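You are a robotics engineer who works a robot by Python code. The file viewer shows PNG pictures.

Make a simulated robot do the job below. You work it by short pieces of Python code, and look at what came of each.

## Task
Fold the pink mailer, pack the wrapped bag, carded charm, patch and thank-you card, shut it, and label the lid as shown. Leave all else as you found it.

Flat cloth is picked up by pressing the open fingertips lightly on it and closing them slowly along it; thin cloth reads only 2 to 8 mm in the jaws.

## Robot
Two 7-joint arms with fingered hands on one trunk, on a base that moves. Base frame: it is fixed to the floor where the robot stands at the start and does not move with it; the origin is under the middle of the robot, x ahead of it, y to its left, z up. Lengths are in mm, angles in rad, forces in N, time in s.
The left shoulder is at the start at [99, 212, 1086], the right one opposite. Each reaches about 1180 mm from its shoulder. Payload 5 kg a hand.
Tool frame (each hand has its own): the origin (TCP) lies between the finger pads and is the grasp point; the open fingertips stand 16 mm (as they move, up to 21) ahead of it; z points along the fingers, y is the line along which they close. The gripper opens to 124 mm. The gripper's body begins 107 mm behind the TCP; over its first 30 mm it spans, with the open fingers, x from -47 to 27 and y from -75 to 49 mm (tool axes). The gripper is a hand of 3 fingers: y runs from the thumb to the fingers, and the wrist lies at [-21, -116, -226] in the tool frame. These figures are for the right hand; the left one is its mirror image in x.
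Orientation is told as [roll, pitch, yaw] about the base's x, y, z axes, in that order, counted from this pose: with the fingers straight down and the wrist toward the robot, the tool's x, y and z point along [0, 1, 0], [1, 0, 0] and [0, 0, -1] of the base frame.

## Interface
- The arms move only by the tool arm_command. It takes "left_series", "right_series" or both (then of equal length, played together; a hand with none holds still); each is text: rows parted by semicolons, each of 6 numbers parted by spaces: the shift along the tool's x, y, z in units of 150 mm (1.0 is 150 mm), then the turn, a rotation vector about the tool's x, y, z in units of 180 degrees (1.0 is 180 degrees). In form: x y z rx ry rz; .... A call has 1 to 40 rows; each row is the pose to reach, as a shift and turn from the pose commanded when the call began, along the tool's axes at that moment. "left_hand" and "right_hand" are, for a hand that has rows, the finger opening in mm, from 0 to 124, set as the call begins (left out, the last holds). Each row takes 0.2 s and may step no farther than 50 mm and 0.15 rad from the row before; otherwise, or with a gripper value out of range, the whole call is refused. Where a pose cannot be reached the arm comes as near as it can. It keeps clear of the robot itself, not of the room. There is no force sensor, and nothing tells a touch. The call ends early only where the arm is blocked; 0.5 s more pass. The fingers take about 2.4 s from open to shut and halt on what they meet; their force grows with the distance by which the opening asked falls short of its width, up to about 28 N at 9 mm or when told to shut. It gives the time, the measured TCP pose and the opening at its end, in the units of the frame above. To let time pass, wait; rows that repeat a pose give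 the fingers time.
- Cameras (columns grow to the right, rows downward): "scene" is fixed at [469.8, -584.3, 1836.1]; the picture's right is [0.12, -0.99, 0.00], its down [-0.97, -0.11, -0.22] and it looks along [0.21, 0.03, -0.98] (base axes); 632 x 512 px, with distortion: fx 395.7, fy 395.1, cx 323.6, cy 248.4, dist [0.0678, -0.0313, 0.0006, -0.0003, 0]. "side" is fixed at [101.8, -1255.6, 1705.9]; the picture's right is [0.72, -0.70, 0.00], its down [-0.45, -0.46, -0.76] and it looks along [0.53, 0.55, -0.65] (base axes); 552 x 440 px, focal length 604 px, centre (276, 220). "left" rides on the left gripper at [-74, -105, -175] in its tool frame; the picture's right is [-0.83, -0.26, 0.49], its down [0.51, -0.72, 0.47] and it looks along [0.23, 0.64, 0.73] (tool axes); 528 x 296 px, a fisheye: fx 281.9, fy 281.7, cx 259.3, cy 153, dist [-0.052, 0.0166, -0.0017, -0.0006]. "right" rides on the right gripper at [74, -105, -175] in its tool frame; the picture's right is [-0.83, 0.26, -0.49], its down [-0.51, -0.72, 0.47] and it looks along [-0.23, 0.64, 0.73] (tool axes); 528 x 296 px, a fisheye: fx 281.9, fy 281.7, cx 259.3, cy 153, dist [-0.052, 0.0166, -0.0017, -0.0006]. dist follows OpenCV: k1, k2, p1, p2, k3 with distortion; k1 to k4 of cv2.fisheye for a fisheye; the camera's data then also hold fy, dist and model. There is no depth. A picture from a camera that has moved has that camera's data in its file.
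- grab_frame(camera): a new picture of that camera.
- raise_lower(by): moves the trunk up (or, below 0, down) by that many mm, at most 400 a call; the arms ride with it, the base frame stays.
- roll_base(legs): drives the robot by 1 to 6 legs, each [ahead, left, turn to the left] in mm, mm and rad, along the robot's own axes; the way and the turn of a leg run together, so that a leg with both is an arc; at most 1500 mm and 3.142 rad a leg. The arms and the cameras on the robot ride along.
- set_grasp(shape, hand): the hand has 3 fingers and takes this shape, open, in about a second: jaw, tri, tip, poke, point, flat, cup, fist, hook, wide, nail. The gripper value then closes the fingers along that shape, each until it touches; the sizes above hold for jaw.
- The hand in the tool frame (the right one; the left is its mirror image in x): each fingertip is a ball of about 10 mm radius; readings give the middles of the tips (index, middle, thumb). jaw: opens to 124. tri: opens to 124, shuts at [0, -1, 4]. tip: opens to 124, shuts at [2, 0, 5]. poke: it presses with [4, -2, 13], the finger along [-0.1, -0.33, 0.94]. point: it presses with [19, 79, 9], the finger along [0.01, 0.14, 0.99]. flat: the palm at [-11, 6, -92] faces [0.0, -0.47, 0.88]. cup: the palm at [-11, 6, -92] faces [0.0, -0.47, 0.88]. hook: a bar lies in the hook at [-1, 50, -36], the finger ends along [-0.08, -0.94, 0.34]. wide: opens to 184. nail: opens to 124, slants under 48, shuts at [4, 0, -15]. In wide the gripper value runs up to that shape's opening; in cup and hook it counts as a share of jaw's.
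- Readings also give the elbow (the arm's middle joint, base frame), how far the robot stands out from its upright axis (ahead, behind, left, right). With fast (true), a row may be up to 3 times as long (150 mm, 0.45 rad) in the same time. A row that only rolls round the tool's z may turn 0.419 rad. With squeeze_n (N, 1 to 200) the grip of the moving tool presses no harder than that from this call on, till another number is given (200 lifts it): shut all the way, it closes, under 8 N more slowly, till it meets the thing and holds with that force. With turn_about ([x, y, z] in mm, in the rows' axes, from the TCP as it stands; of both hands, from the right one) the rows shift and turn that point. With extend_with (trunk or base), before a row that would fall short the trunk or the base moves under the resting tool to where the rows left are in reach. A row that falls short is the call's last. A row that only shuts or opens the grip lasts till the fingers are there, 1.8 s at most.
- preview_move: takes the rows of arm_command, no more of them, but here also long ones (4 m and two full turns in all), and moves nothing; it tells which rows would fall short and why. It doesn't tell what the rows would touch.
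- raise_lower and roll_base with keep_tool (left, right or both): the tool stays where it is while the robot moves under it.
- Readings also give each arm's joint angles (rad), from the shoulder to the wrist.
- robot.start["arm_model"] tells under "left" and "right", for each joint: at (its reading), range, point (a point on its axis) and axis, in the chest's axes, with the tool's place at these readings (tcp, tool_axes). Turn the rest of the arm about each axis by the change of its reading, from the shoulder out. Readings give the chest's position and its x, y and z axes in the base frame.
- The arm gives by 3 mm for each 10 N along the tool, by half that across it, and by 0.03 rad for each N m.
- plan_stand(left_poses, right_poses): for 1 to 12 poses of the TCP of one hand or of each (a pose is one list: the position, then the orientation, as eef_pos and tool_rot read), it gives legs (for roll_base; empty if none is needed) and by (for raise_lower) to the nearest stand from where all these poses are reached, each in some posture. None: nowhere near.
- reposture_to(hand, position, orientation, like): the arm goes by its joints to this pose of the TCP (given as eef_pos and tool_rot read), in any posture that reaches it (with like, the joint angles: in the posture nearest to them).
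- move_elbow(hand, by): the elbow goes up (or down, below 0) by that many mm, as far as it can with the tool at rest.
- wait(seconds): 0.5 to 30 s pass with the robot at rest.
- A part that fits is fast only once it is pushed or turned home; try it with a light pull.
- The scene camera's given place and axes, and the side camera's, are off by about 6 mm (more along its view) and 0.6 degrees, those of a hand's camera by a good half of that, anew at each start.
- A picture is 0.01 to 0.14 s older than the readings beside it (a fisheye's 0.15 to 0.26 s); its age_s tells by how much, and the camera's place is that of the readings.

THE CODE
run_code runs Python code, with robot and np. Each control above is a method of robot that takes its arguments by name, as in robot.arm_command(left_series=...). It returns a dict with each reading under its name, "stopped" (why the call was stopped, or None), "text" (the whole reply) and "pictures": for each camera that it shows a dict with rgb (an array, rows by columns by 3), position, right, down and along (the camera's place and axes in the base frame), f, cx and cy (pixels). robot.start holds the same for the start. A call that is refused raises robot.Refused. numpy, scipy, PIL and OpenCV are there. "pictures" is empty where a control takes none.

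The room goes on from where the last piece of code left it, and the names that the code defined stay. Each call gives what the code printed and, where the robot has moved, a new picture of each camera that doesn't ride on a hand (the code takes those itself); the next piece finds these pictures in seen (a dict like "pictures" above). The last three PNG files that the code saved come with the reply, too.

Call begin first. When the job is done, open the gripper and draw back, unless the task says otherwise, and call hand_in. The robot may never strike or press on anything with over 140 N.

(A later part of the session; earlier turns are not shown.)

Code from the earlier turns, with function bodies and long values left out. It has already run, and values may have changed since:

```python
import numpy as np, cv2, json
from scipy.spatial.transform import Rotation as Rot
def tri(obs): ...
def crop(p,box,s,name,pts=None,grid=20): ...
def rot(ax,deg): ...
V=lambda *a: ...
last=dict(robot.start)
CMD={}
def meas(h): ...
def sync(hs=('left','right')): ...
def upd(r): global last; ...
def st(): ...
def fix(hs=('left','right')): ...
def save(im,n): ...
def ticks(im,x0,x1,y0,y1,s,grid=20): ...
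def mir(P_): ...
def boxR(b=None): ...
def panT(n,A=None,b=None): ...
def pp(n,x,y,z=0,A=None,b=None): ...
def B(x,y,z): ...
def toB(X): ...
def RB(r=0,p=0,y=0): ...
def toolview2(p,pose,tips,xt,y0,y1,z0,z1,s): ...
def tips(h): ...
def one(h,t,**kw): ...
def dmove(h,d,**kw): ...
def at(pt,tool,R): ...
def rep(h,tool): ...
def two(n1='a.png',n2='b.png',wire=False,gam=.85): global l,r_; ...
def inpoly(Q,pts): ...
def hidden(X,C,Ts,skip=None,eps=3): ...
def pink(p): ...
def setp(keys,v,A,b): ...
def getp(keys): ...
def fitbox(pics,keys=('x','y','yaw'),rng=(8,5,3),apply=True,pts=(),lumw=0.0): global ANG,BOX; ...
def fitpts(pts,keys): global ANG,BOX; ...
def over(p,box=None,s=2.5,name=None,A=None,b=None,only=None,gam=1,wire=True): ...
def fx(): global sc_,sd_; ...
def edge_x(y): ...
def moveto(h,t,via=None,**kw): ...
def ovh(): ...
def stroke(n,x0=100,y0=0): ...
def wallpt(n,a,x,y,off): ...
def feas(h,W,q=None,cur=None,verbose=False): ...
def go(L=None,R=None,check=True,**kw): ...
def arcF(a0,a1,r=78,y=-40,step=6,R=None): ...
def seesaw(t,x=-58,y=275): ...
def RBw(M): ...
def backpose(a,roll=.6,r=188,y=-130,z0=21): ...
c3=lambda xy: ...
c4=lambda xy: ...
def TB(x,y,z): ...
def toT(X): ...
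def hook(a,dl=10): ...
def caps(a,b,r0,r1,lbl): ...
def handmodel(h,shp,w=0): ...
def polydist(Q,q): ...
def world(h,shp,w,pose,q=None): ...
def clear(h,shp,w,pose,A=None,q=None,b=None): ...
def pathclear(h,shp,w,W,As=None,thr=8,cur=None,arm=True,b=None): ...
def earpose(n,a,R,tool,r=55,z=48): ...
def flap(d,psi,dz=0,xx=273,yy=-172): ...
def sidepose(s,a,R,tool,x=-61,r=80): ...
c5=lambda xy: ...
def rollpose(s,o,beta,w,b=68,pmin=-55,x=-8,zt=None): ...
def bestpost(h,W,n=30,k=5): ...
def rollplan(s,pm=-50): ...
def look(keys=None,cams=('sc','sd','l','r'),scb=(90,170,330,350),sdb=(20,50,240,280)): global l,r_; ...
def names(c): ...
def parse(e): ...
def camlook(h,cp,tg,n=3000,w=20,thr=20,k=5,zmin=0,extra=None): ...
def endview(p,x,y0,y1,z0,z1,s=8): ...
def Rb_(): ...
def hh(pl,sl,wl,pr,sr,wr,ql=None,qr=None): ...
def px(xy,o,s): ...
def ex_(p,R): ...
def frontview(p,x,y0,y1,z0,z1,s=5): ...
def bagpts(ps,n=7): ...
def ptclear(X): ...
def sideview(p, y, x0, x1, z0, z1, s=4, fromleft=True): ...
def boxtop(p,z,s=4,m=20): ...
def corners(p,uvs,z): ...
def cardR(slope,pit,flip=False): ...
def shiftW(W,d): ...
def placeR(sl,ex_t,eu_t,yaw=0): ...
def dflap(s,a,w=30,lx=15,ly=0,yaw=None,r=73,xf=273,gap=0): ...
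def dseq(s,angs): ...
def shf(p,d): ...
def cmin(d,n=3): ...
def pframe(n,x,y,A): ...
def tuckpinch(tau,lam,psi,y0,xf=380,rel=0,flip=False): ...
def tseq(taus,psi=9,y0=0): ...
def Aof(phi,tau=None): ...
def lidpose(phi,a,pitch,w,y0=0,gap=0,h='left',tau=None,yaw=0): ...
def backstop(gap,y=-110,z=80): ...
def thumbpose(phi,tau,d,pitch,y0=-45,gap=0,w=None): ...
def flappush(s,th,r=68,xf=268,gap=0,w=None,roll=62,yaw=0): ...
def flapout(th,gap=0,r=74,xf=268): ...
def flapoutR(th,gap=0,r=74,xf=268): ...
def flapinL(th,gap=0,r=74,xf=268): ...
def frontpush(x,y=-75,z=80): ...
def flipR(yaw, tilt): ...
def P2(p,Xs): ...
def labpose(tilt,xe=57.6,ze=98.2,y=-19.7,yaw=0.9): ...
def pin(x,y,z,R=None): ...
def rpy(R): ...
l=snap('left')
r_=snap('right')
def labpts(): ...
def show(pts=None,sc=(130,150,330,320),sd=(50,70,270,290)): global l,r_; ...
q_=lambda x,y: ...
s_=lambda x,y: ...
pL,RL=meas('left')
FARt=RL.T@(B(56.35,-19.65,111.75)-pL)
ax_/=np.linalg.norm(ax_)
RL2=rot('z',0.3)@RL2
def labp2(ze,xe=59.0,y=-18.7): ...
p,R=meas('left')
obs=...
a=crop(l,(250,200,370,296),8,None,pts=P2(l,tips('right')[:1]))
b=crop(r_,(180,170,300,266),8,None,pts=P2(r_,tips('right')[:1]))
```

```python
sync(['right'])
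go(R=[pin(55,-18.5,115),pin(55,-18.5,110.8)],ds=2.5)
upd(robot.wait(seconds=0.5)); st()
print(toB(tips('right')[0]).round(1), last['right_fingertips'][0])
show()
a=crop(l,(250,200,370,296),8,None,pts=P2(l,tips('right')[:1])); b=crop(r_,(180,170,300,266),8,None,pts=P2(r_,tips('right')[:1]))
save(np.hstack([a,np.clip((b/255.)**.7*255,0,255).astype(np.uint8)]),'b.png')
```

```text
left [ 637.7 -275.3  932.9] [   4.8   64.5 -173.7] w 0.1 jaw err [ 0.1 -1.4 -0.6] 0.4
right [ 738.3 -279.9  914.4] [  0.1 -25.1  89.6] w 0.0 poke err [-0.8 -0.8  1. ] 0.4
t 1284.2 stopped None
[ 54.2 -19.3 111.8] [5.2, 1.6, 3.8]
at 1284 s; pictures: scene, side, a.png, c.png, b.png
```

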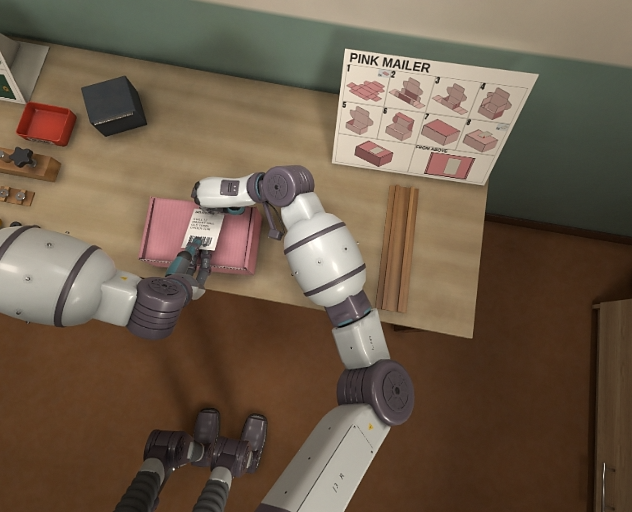

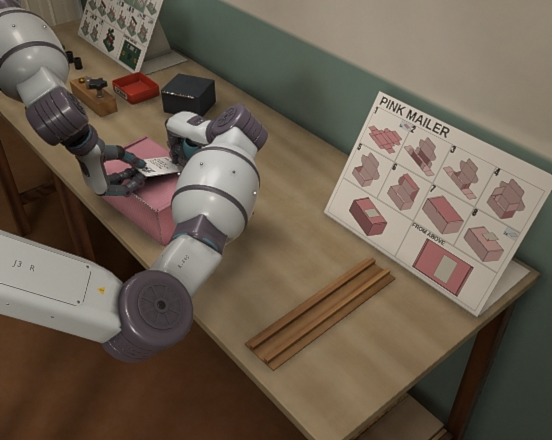

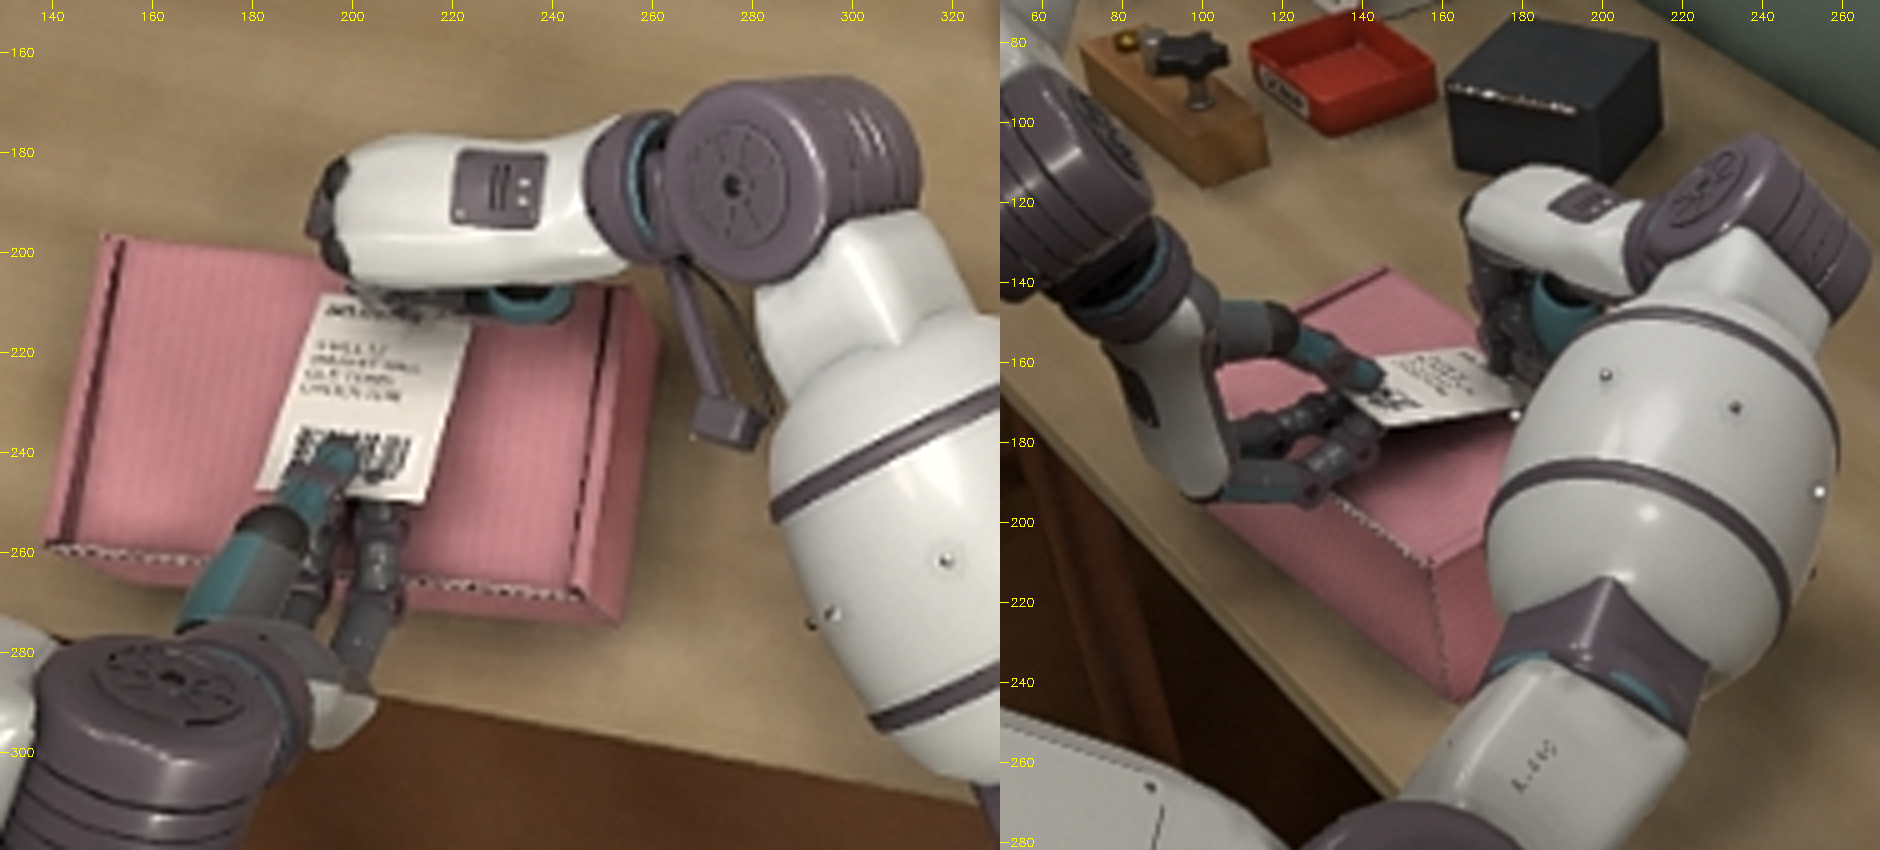

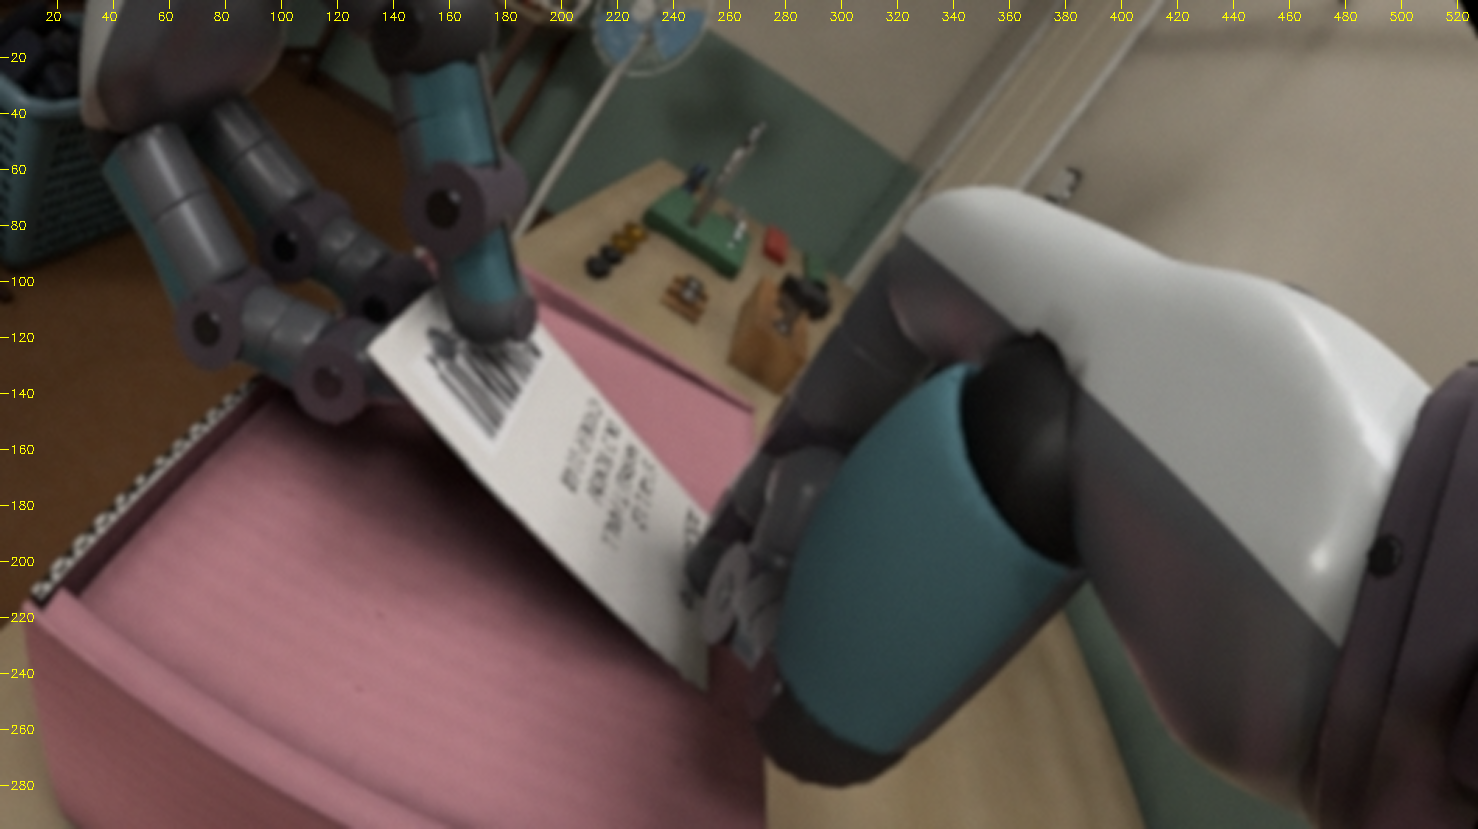

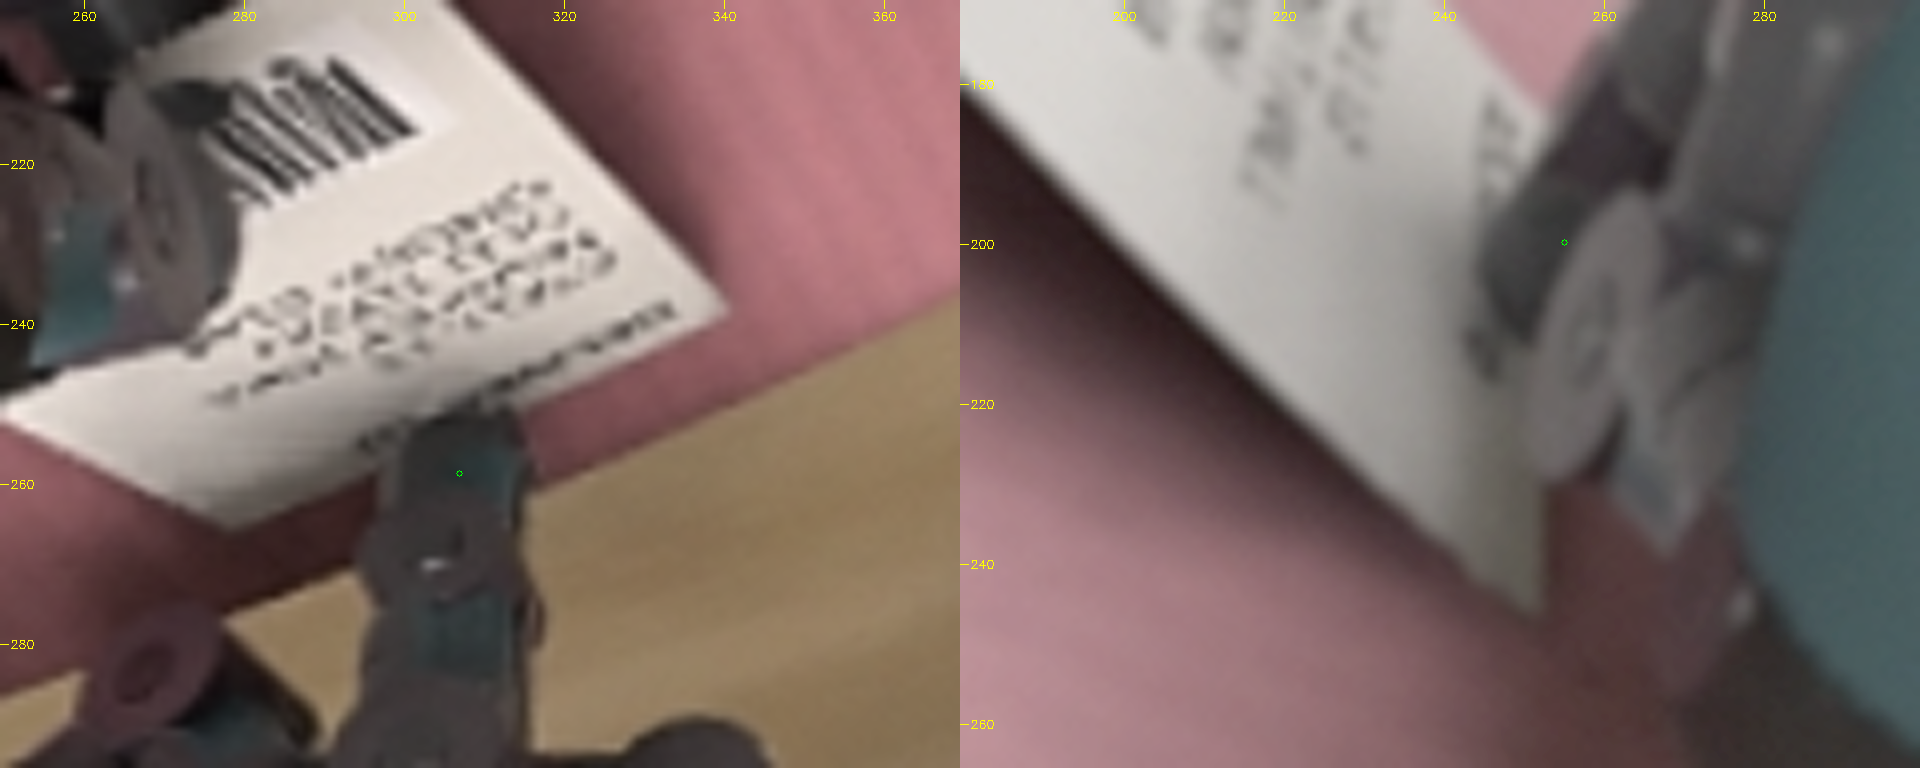

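```python
go(R=[shf(CMD['right'],V(0,0,-1.2))],hold=1)
pL,RL=CMD['left']
go(L=[(pL-7*RL[:,1],RL)],lh=14,ds=3.5,hold=2)
print(toB(tips('right')[0]).round(1), np.round(last['left_fingertips'],1))
W=[shf(CMD['left'],V(-10,0,1)),shf(CMD['left'],V(-22,0,2))]
print([cmin(clear('left','jaw',14,w),2) for w in W])
go(L=W,ds=2.5)
upd(robot.wait(seconds=0.5)); st()
show()
```

```text
[ 54.9 -18.8 109.8] [[ -9.3  16.    5. ]
 [ 14.9  16.2   3.9]
 [ -0.1 -18.2   3.2]]
[[('middle2', 'F', 8.1), ('middletip', 'F', 12.4)], [('middle2', 'F', 10.7), ('middletip', 'F', 11.2)]]
left [ 620.1 -274.6  941.2] [   4.8   64.5 -173.6] w 13.7 jaw err [ 1.6 -1.1 -0.6] 0.4
right [ 738.6 -279.3  912.5] [  0.1 -25.1  89.6] w 0.0 poke err [-0.5 -0.2  0.3] 0.4
t 1288.9 stopped None
at 1289 s; pictures: scene, side, a.png, b.png, c.png
```

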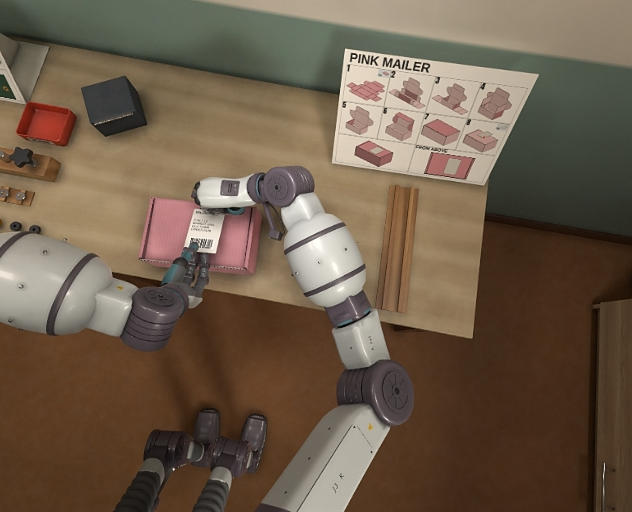

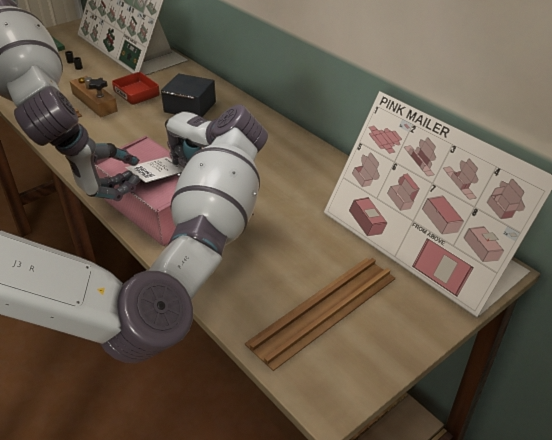

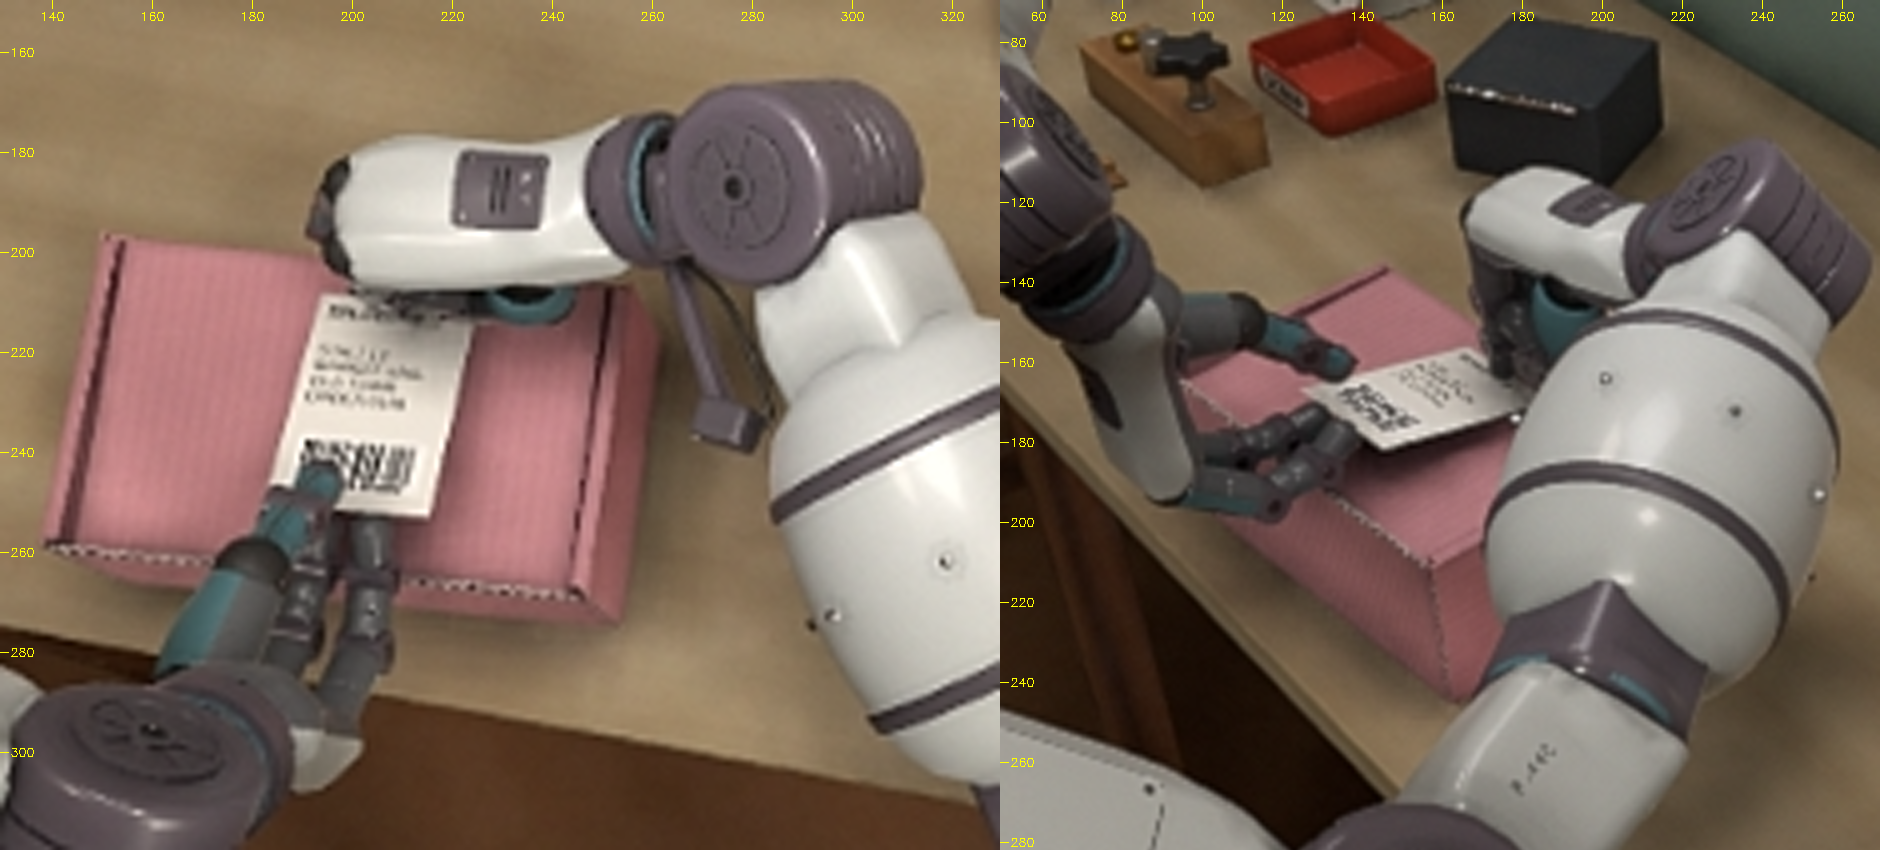

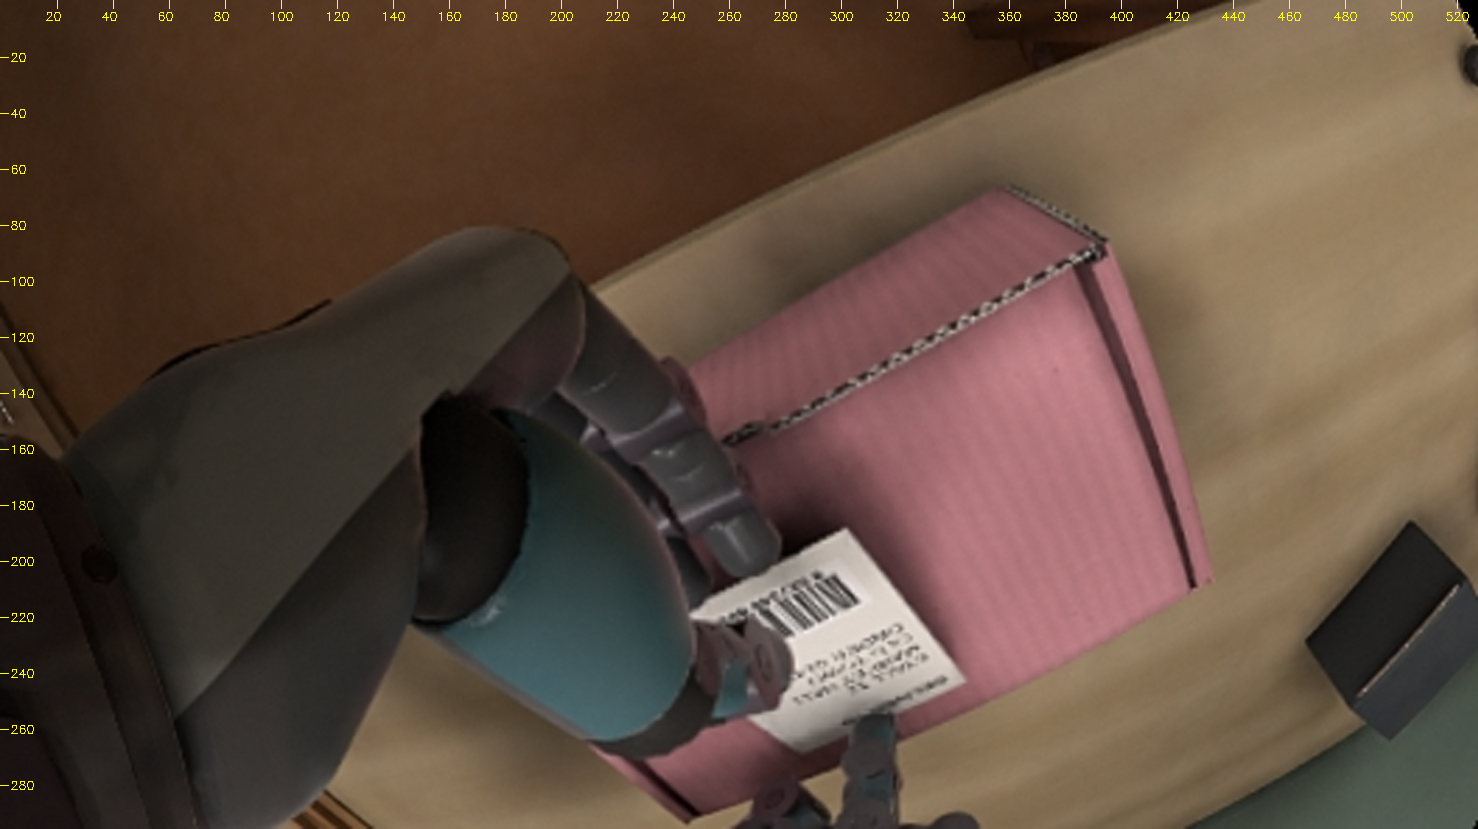

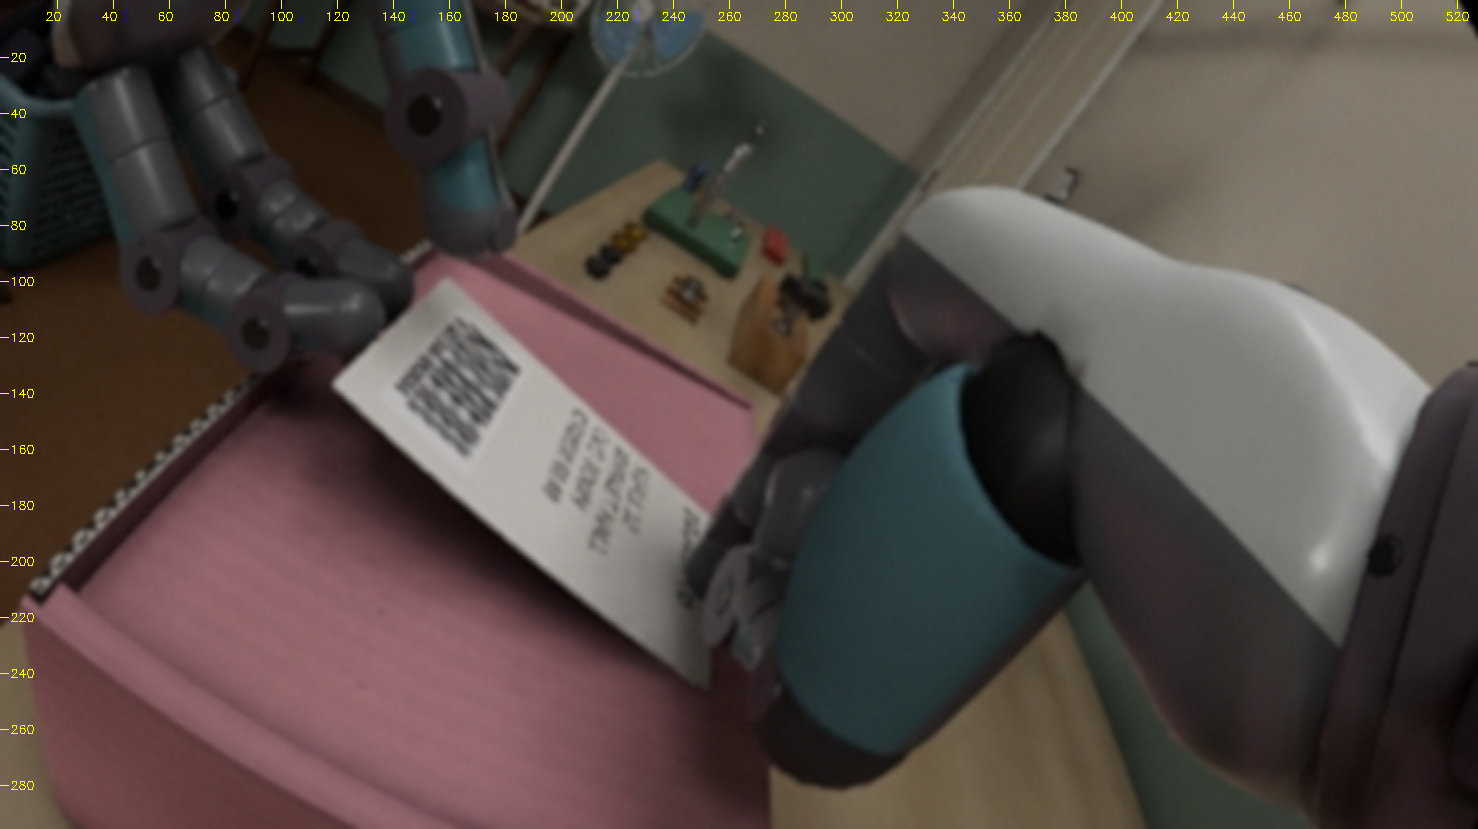

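```python
W=[shf(CMD['left'],V(-8,0,0)),shf(CMD['left'],V(-16,0,2))]
print([cmin(clear('left','jaw',14,w),2) for w in W])
go(L=W,ds=1.5)
go(L=[shf(CMD['left'],V(-25,0,25))],ds=10)
upd(robot.wait(seconds=0.5)); st()
show()
save(boxtop(sc_,97),'a.png')
```

```text
[[('middle2', 'F', 12.7), ('middletip', 'F', 13.2)], [('middletip', 'F', 17.0), ('indextip', 'F', 17.4)]]
left [ 579.4 -272.7  968.1] [   4.8   64.5 -173.6] w 13.7 jaw err [ 1.9  0.8 -0.7] 0.4
right [ 738.9 -279.1  911.7] [  0.1 -25.1  89.6] w 0.0 poke err [-0.2 -0.  -0.5] 0.4
t 1293.4 stopped None
at 1293 s; pictures: scene, side, b.png, c.png, a.png
```

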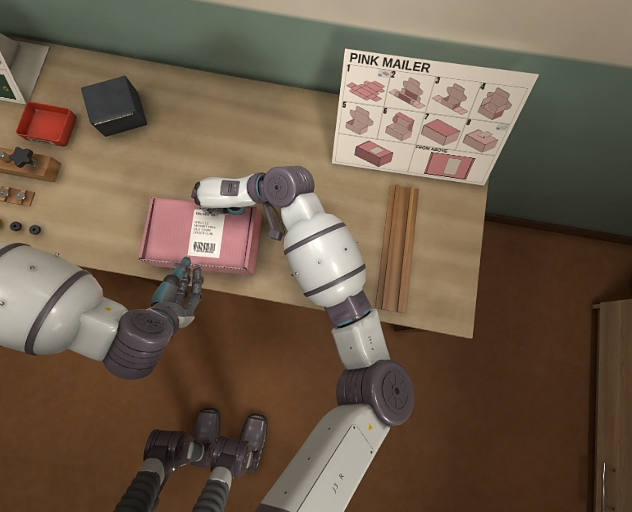

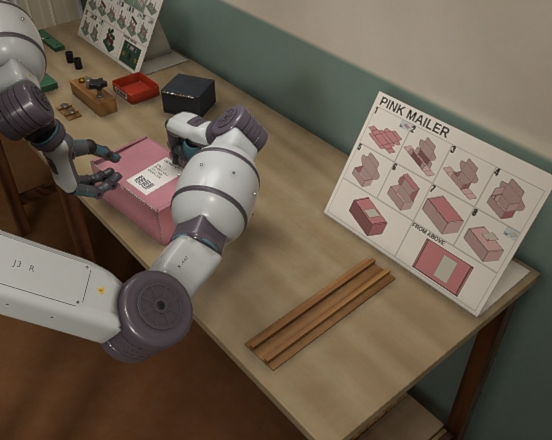

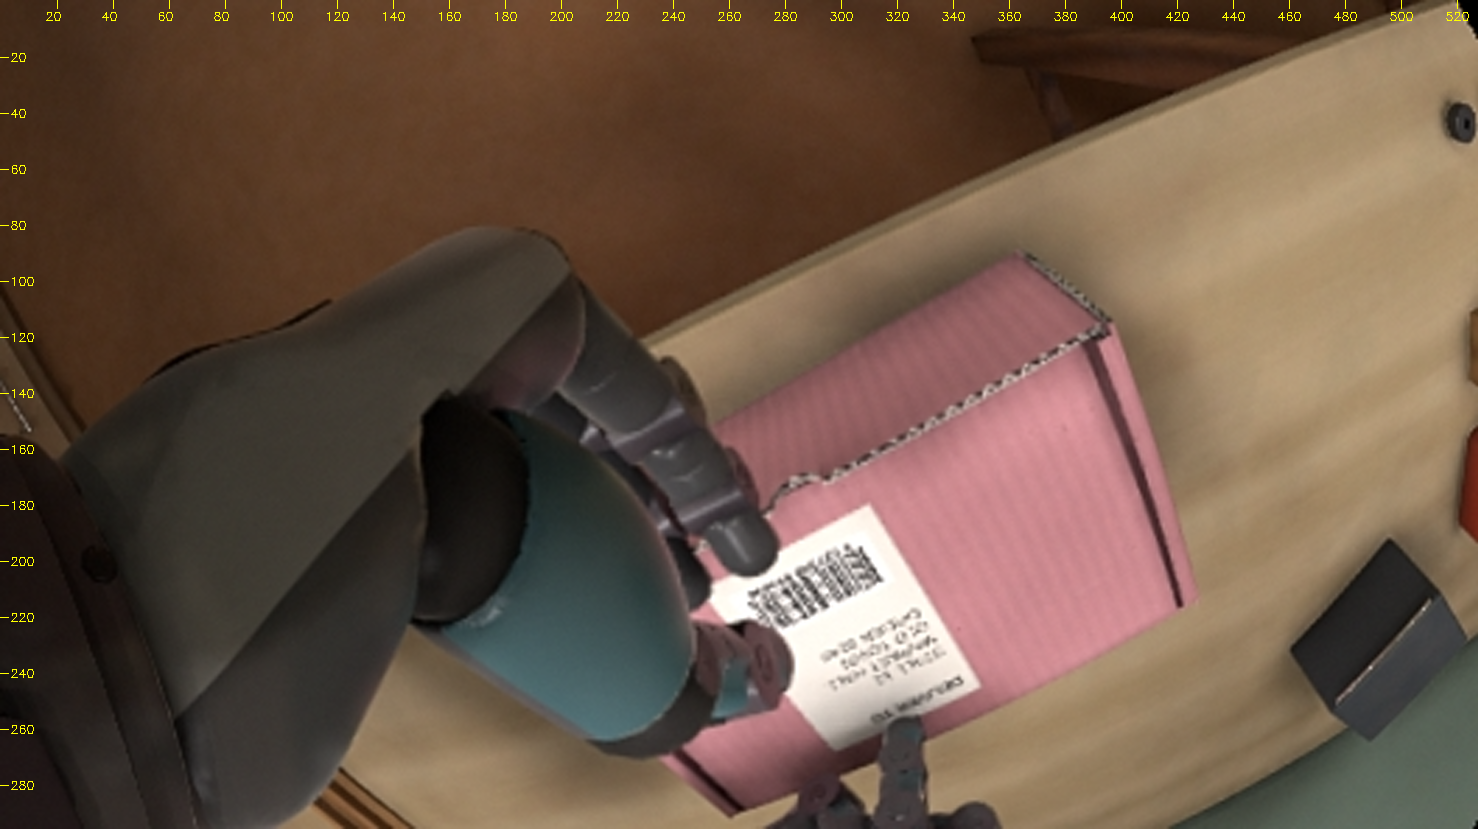

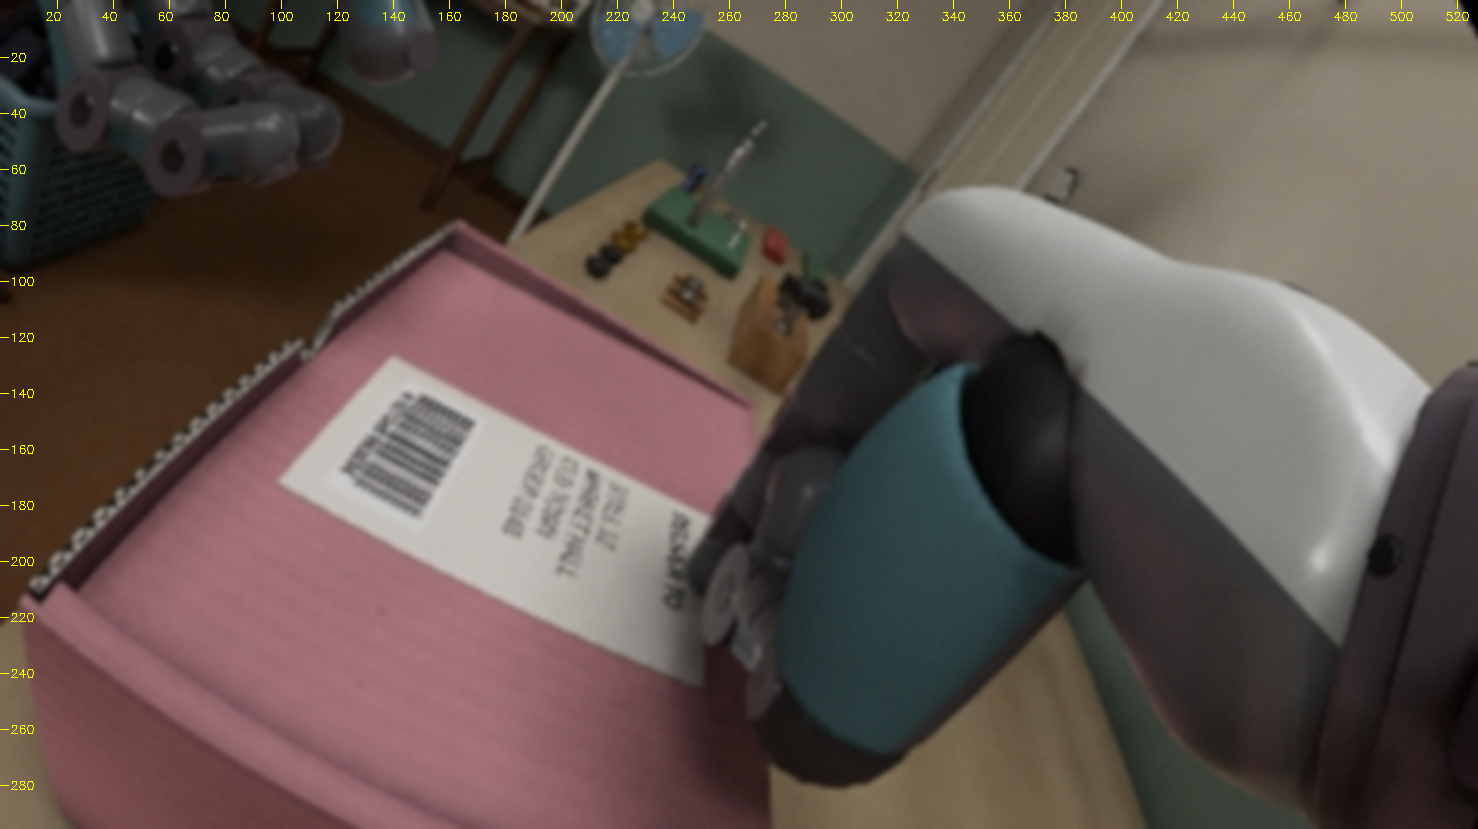

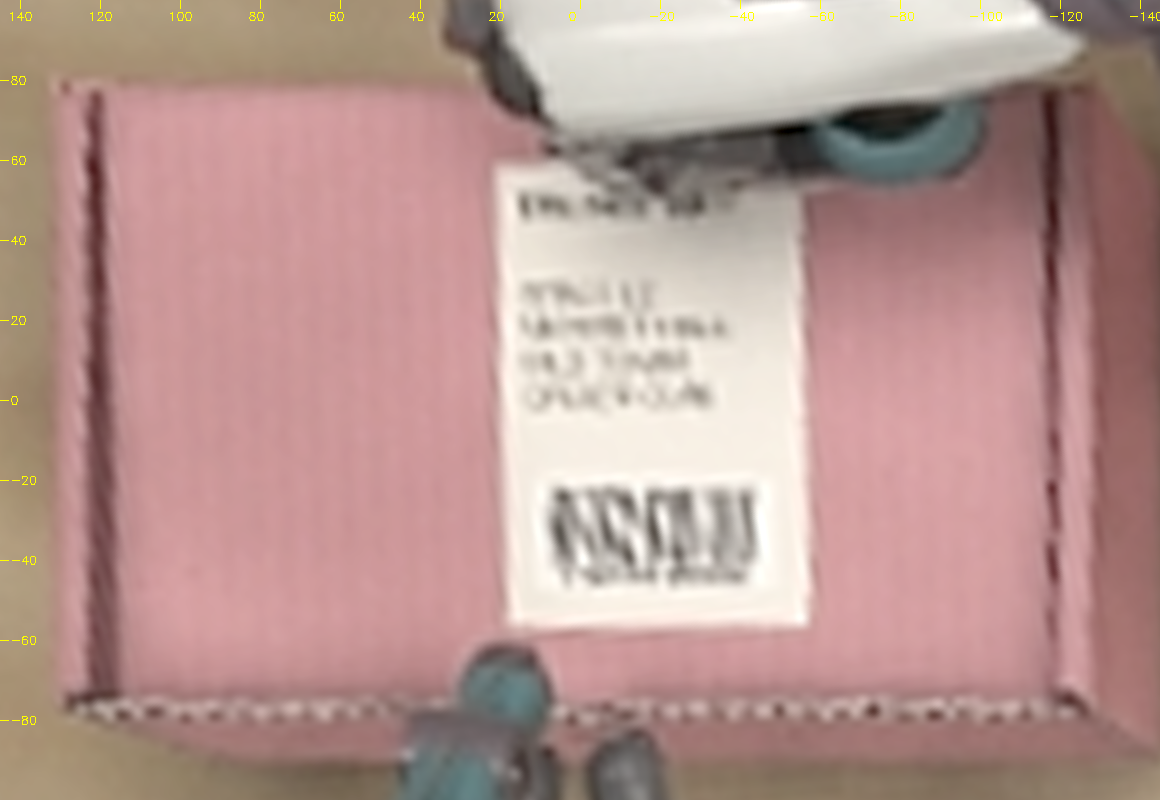

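```python
def tipB(): return toB(tips('right')[0]).round(1)
print(tipB())
# firm press where the finger stands
go(R=[shf(CMD['right'],V(0,0,-2.5))],ds=1.5,hold=3); print('edge',tipB(), (meas('right')[0]-CMD['right'][0]).round(1))
go(R=[shf(CMD['right'],V(0,0,14))],ds=7)
upd(robot.wait(seconds=0.5)); sync(['right'])
go(R=[pin(1,-18.6,119),pin(1,-18.6,110)],ds=12)
upd(robot.wait(seconds=0.5)); fix(['right']); print('free',tipB(), (meas('right')[0]-CMD['right'][0]).round(1))
for z in (107,105,103,101):
    go(R=[pin(1,-18.6,z)],ds=1.5,hold=2); print(z,tipB(), (meas('right')[0]-CMD['right'][0]).round(1),last['right_fingertips'][0])
show()
```

```text
[ 56.2 -18.9 108.7]
edge [ 56.7 -18.3 107.8] [-0.3 -0.2  0.4]
free [ -0.8 -19.8 108.9] [-1.8 -1.3 -1.1]
107 [ -0.5 -18.5 107.2] [-1.5  0.   0.2] [3.2, 2.1, 3.7]
105 [ -1.9 -19.5 103. ] [-1.9 -0.1 -0.9] [4.2, 0.8, 4.3]
103 [ -0.7 -18.4 104.4] [-1.7  0.1  1.4] [4.2, 0.8, 4.3]
101 [ -1.5 -18.3 102.4] [-2.5  0.2  1.4] [4.2, 0.8, 4.3]
at 1302 s; pictures: scene, side, a.png, b.png, c.png
```

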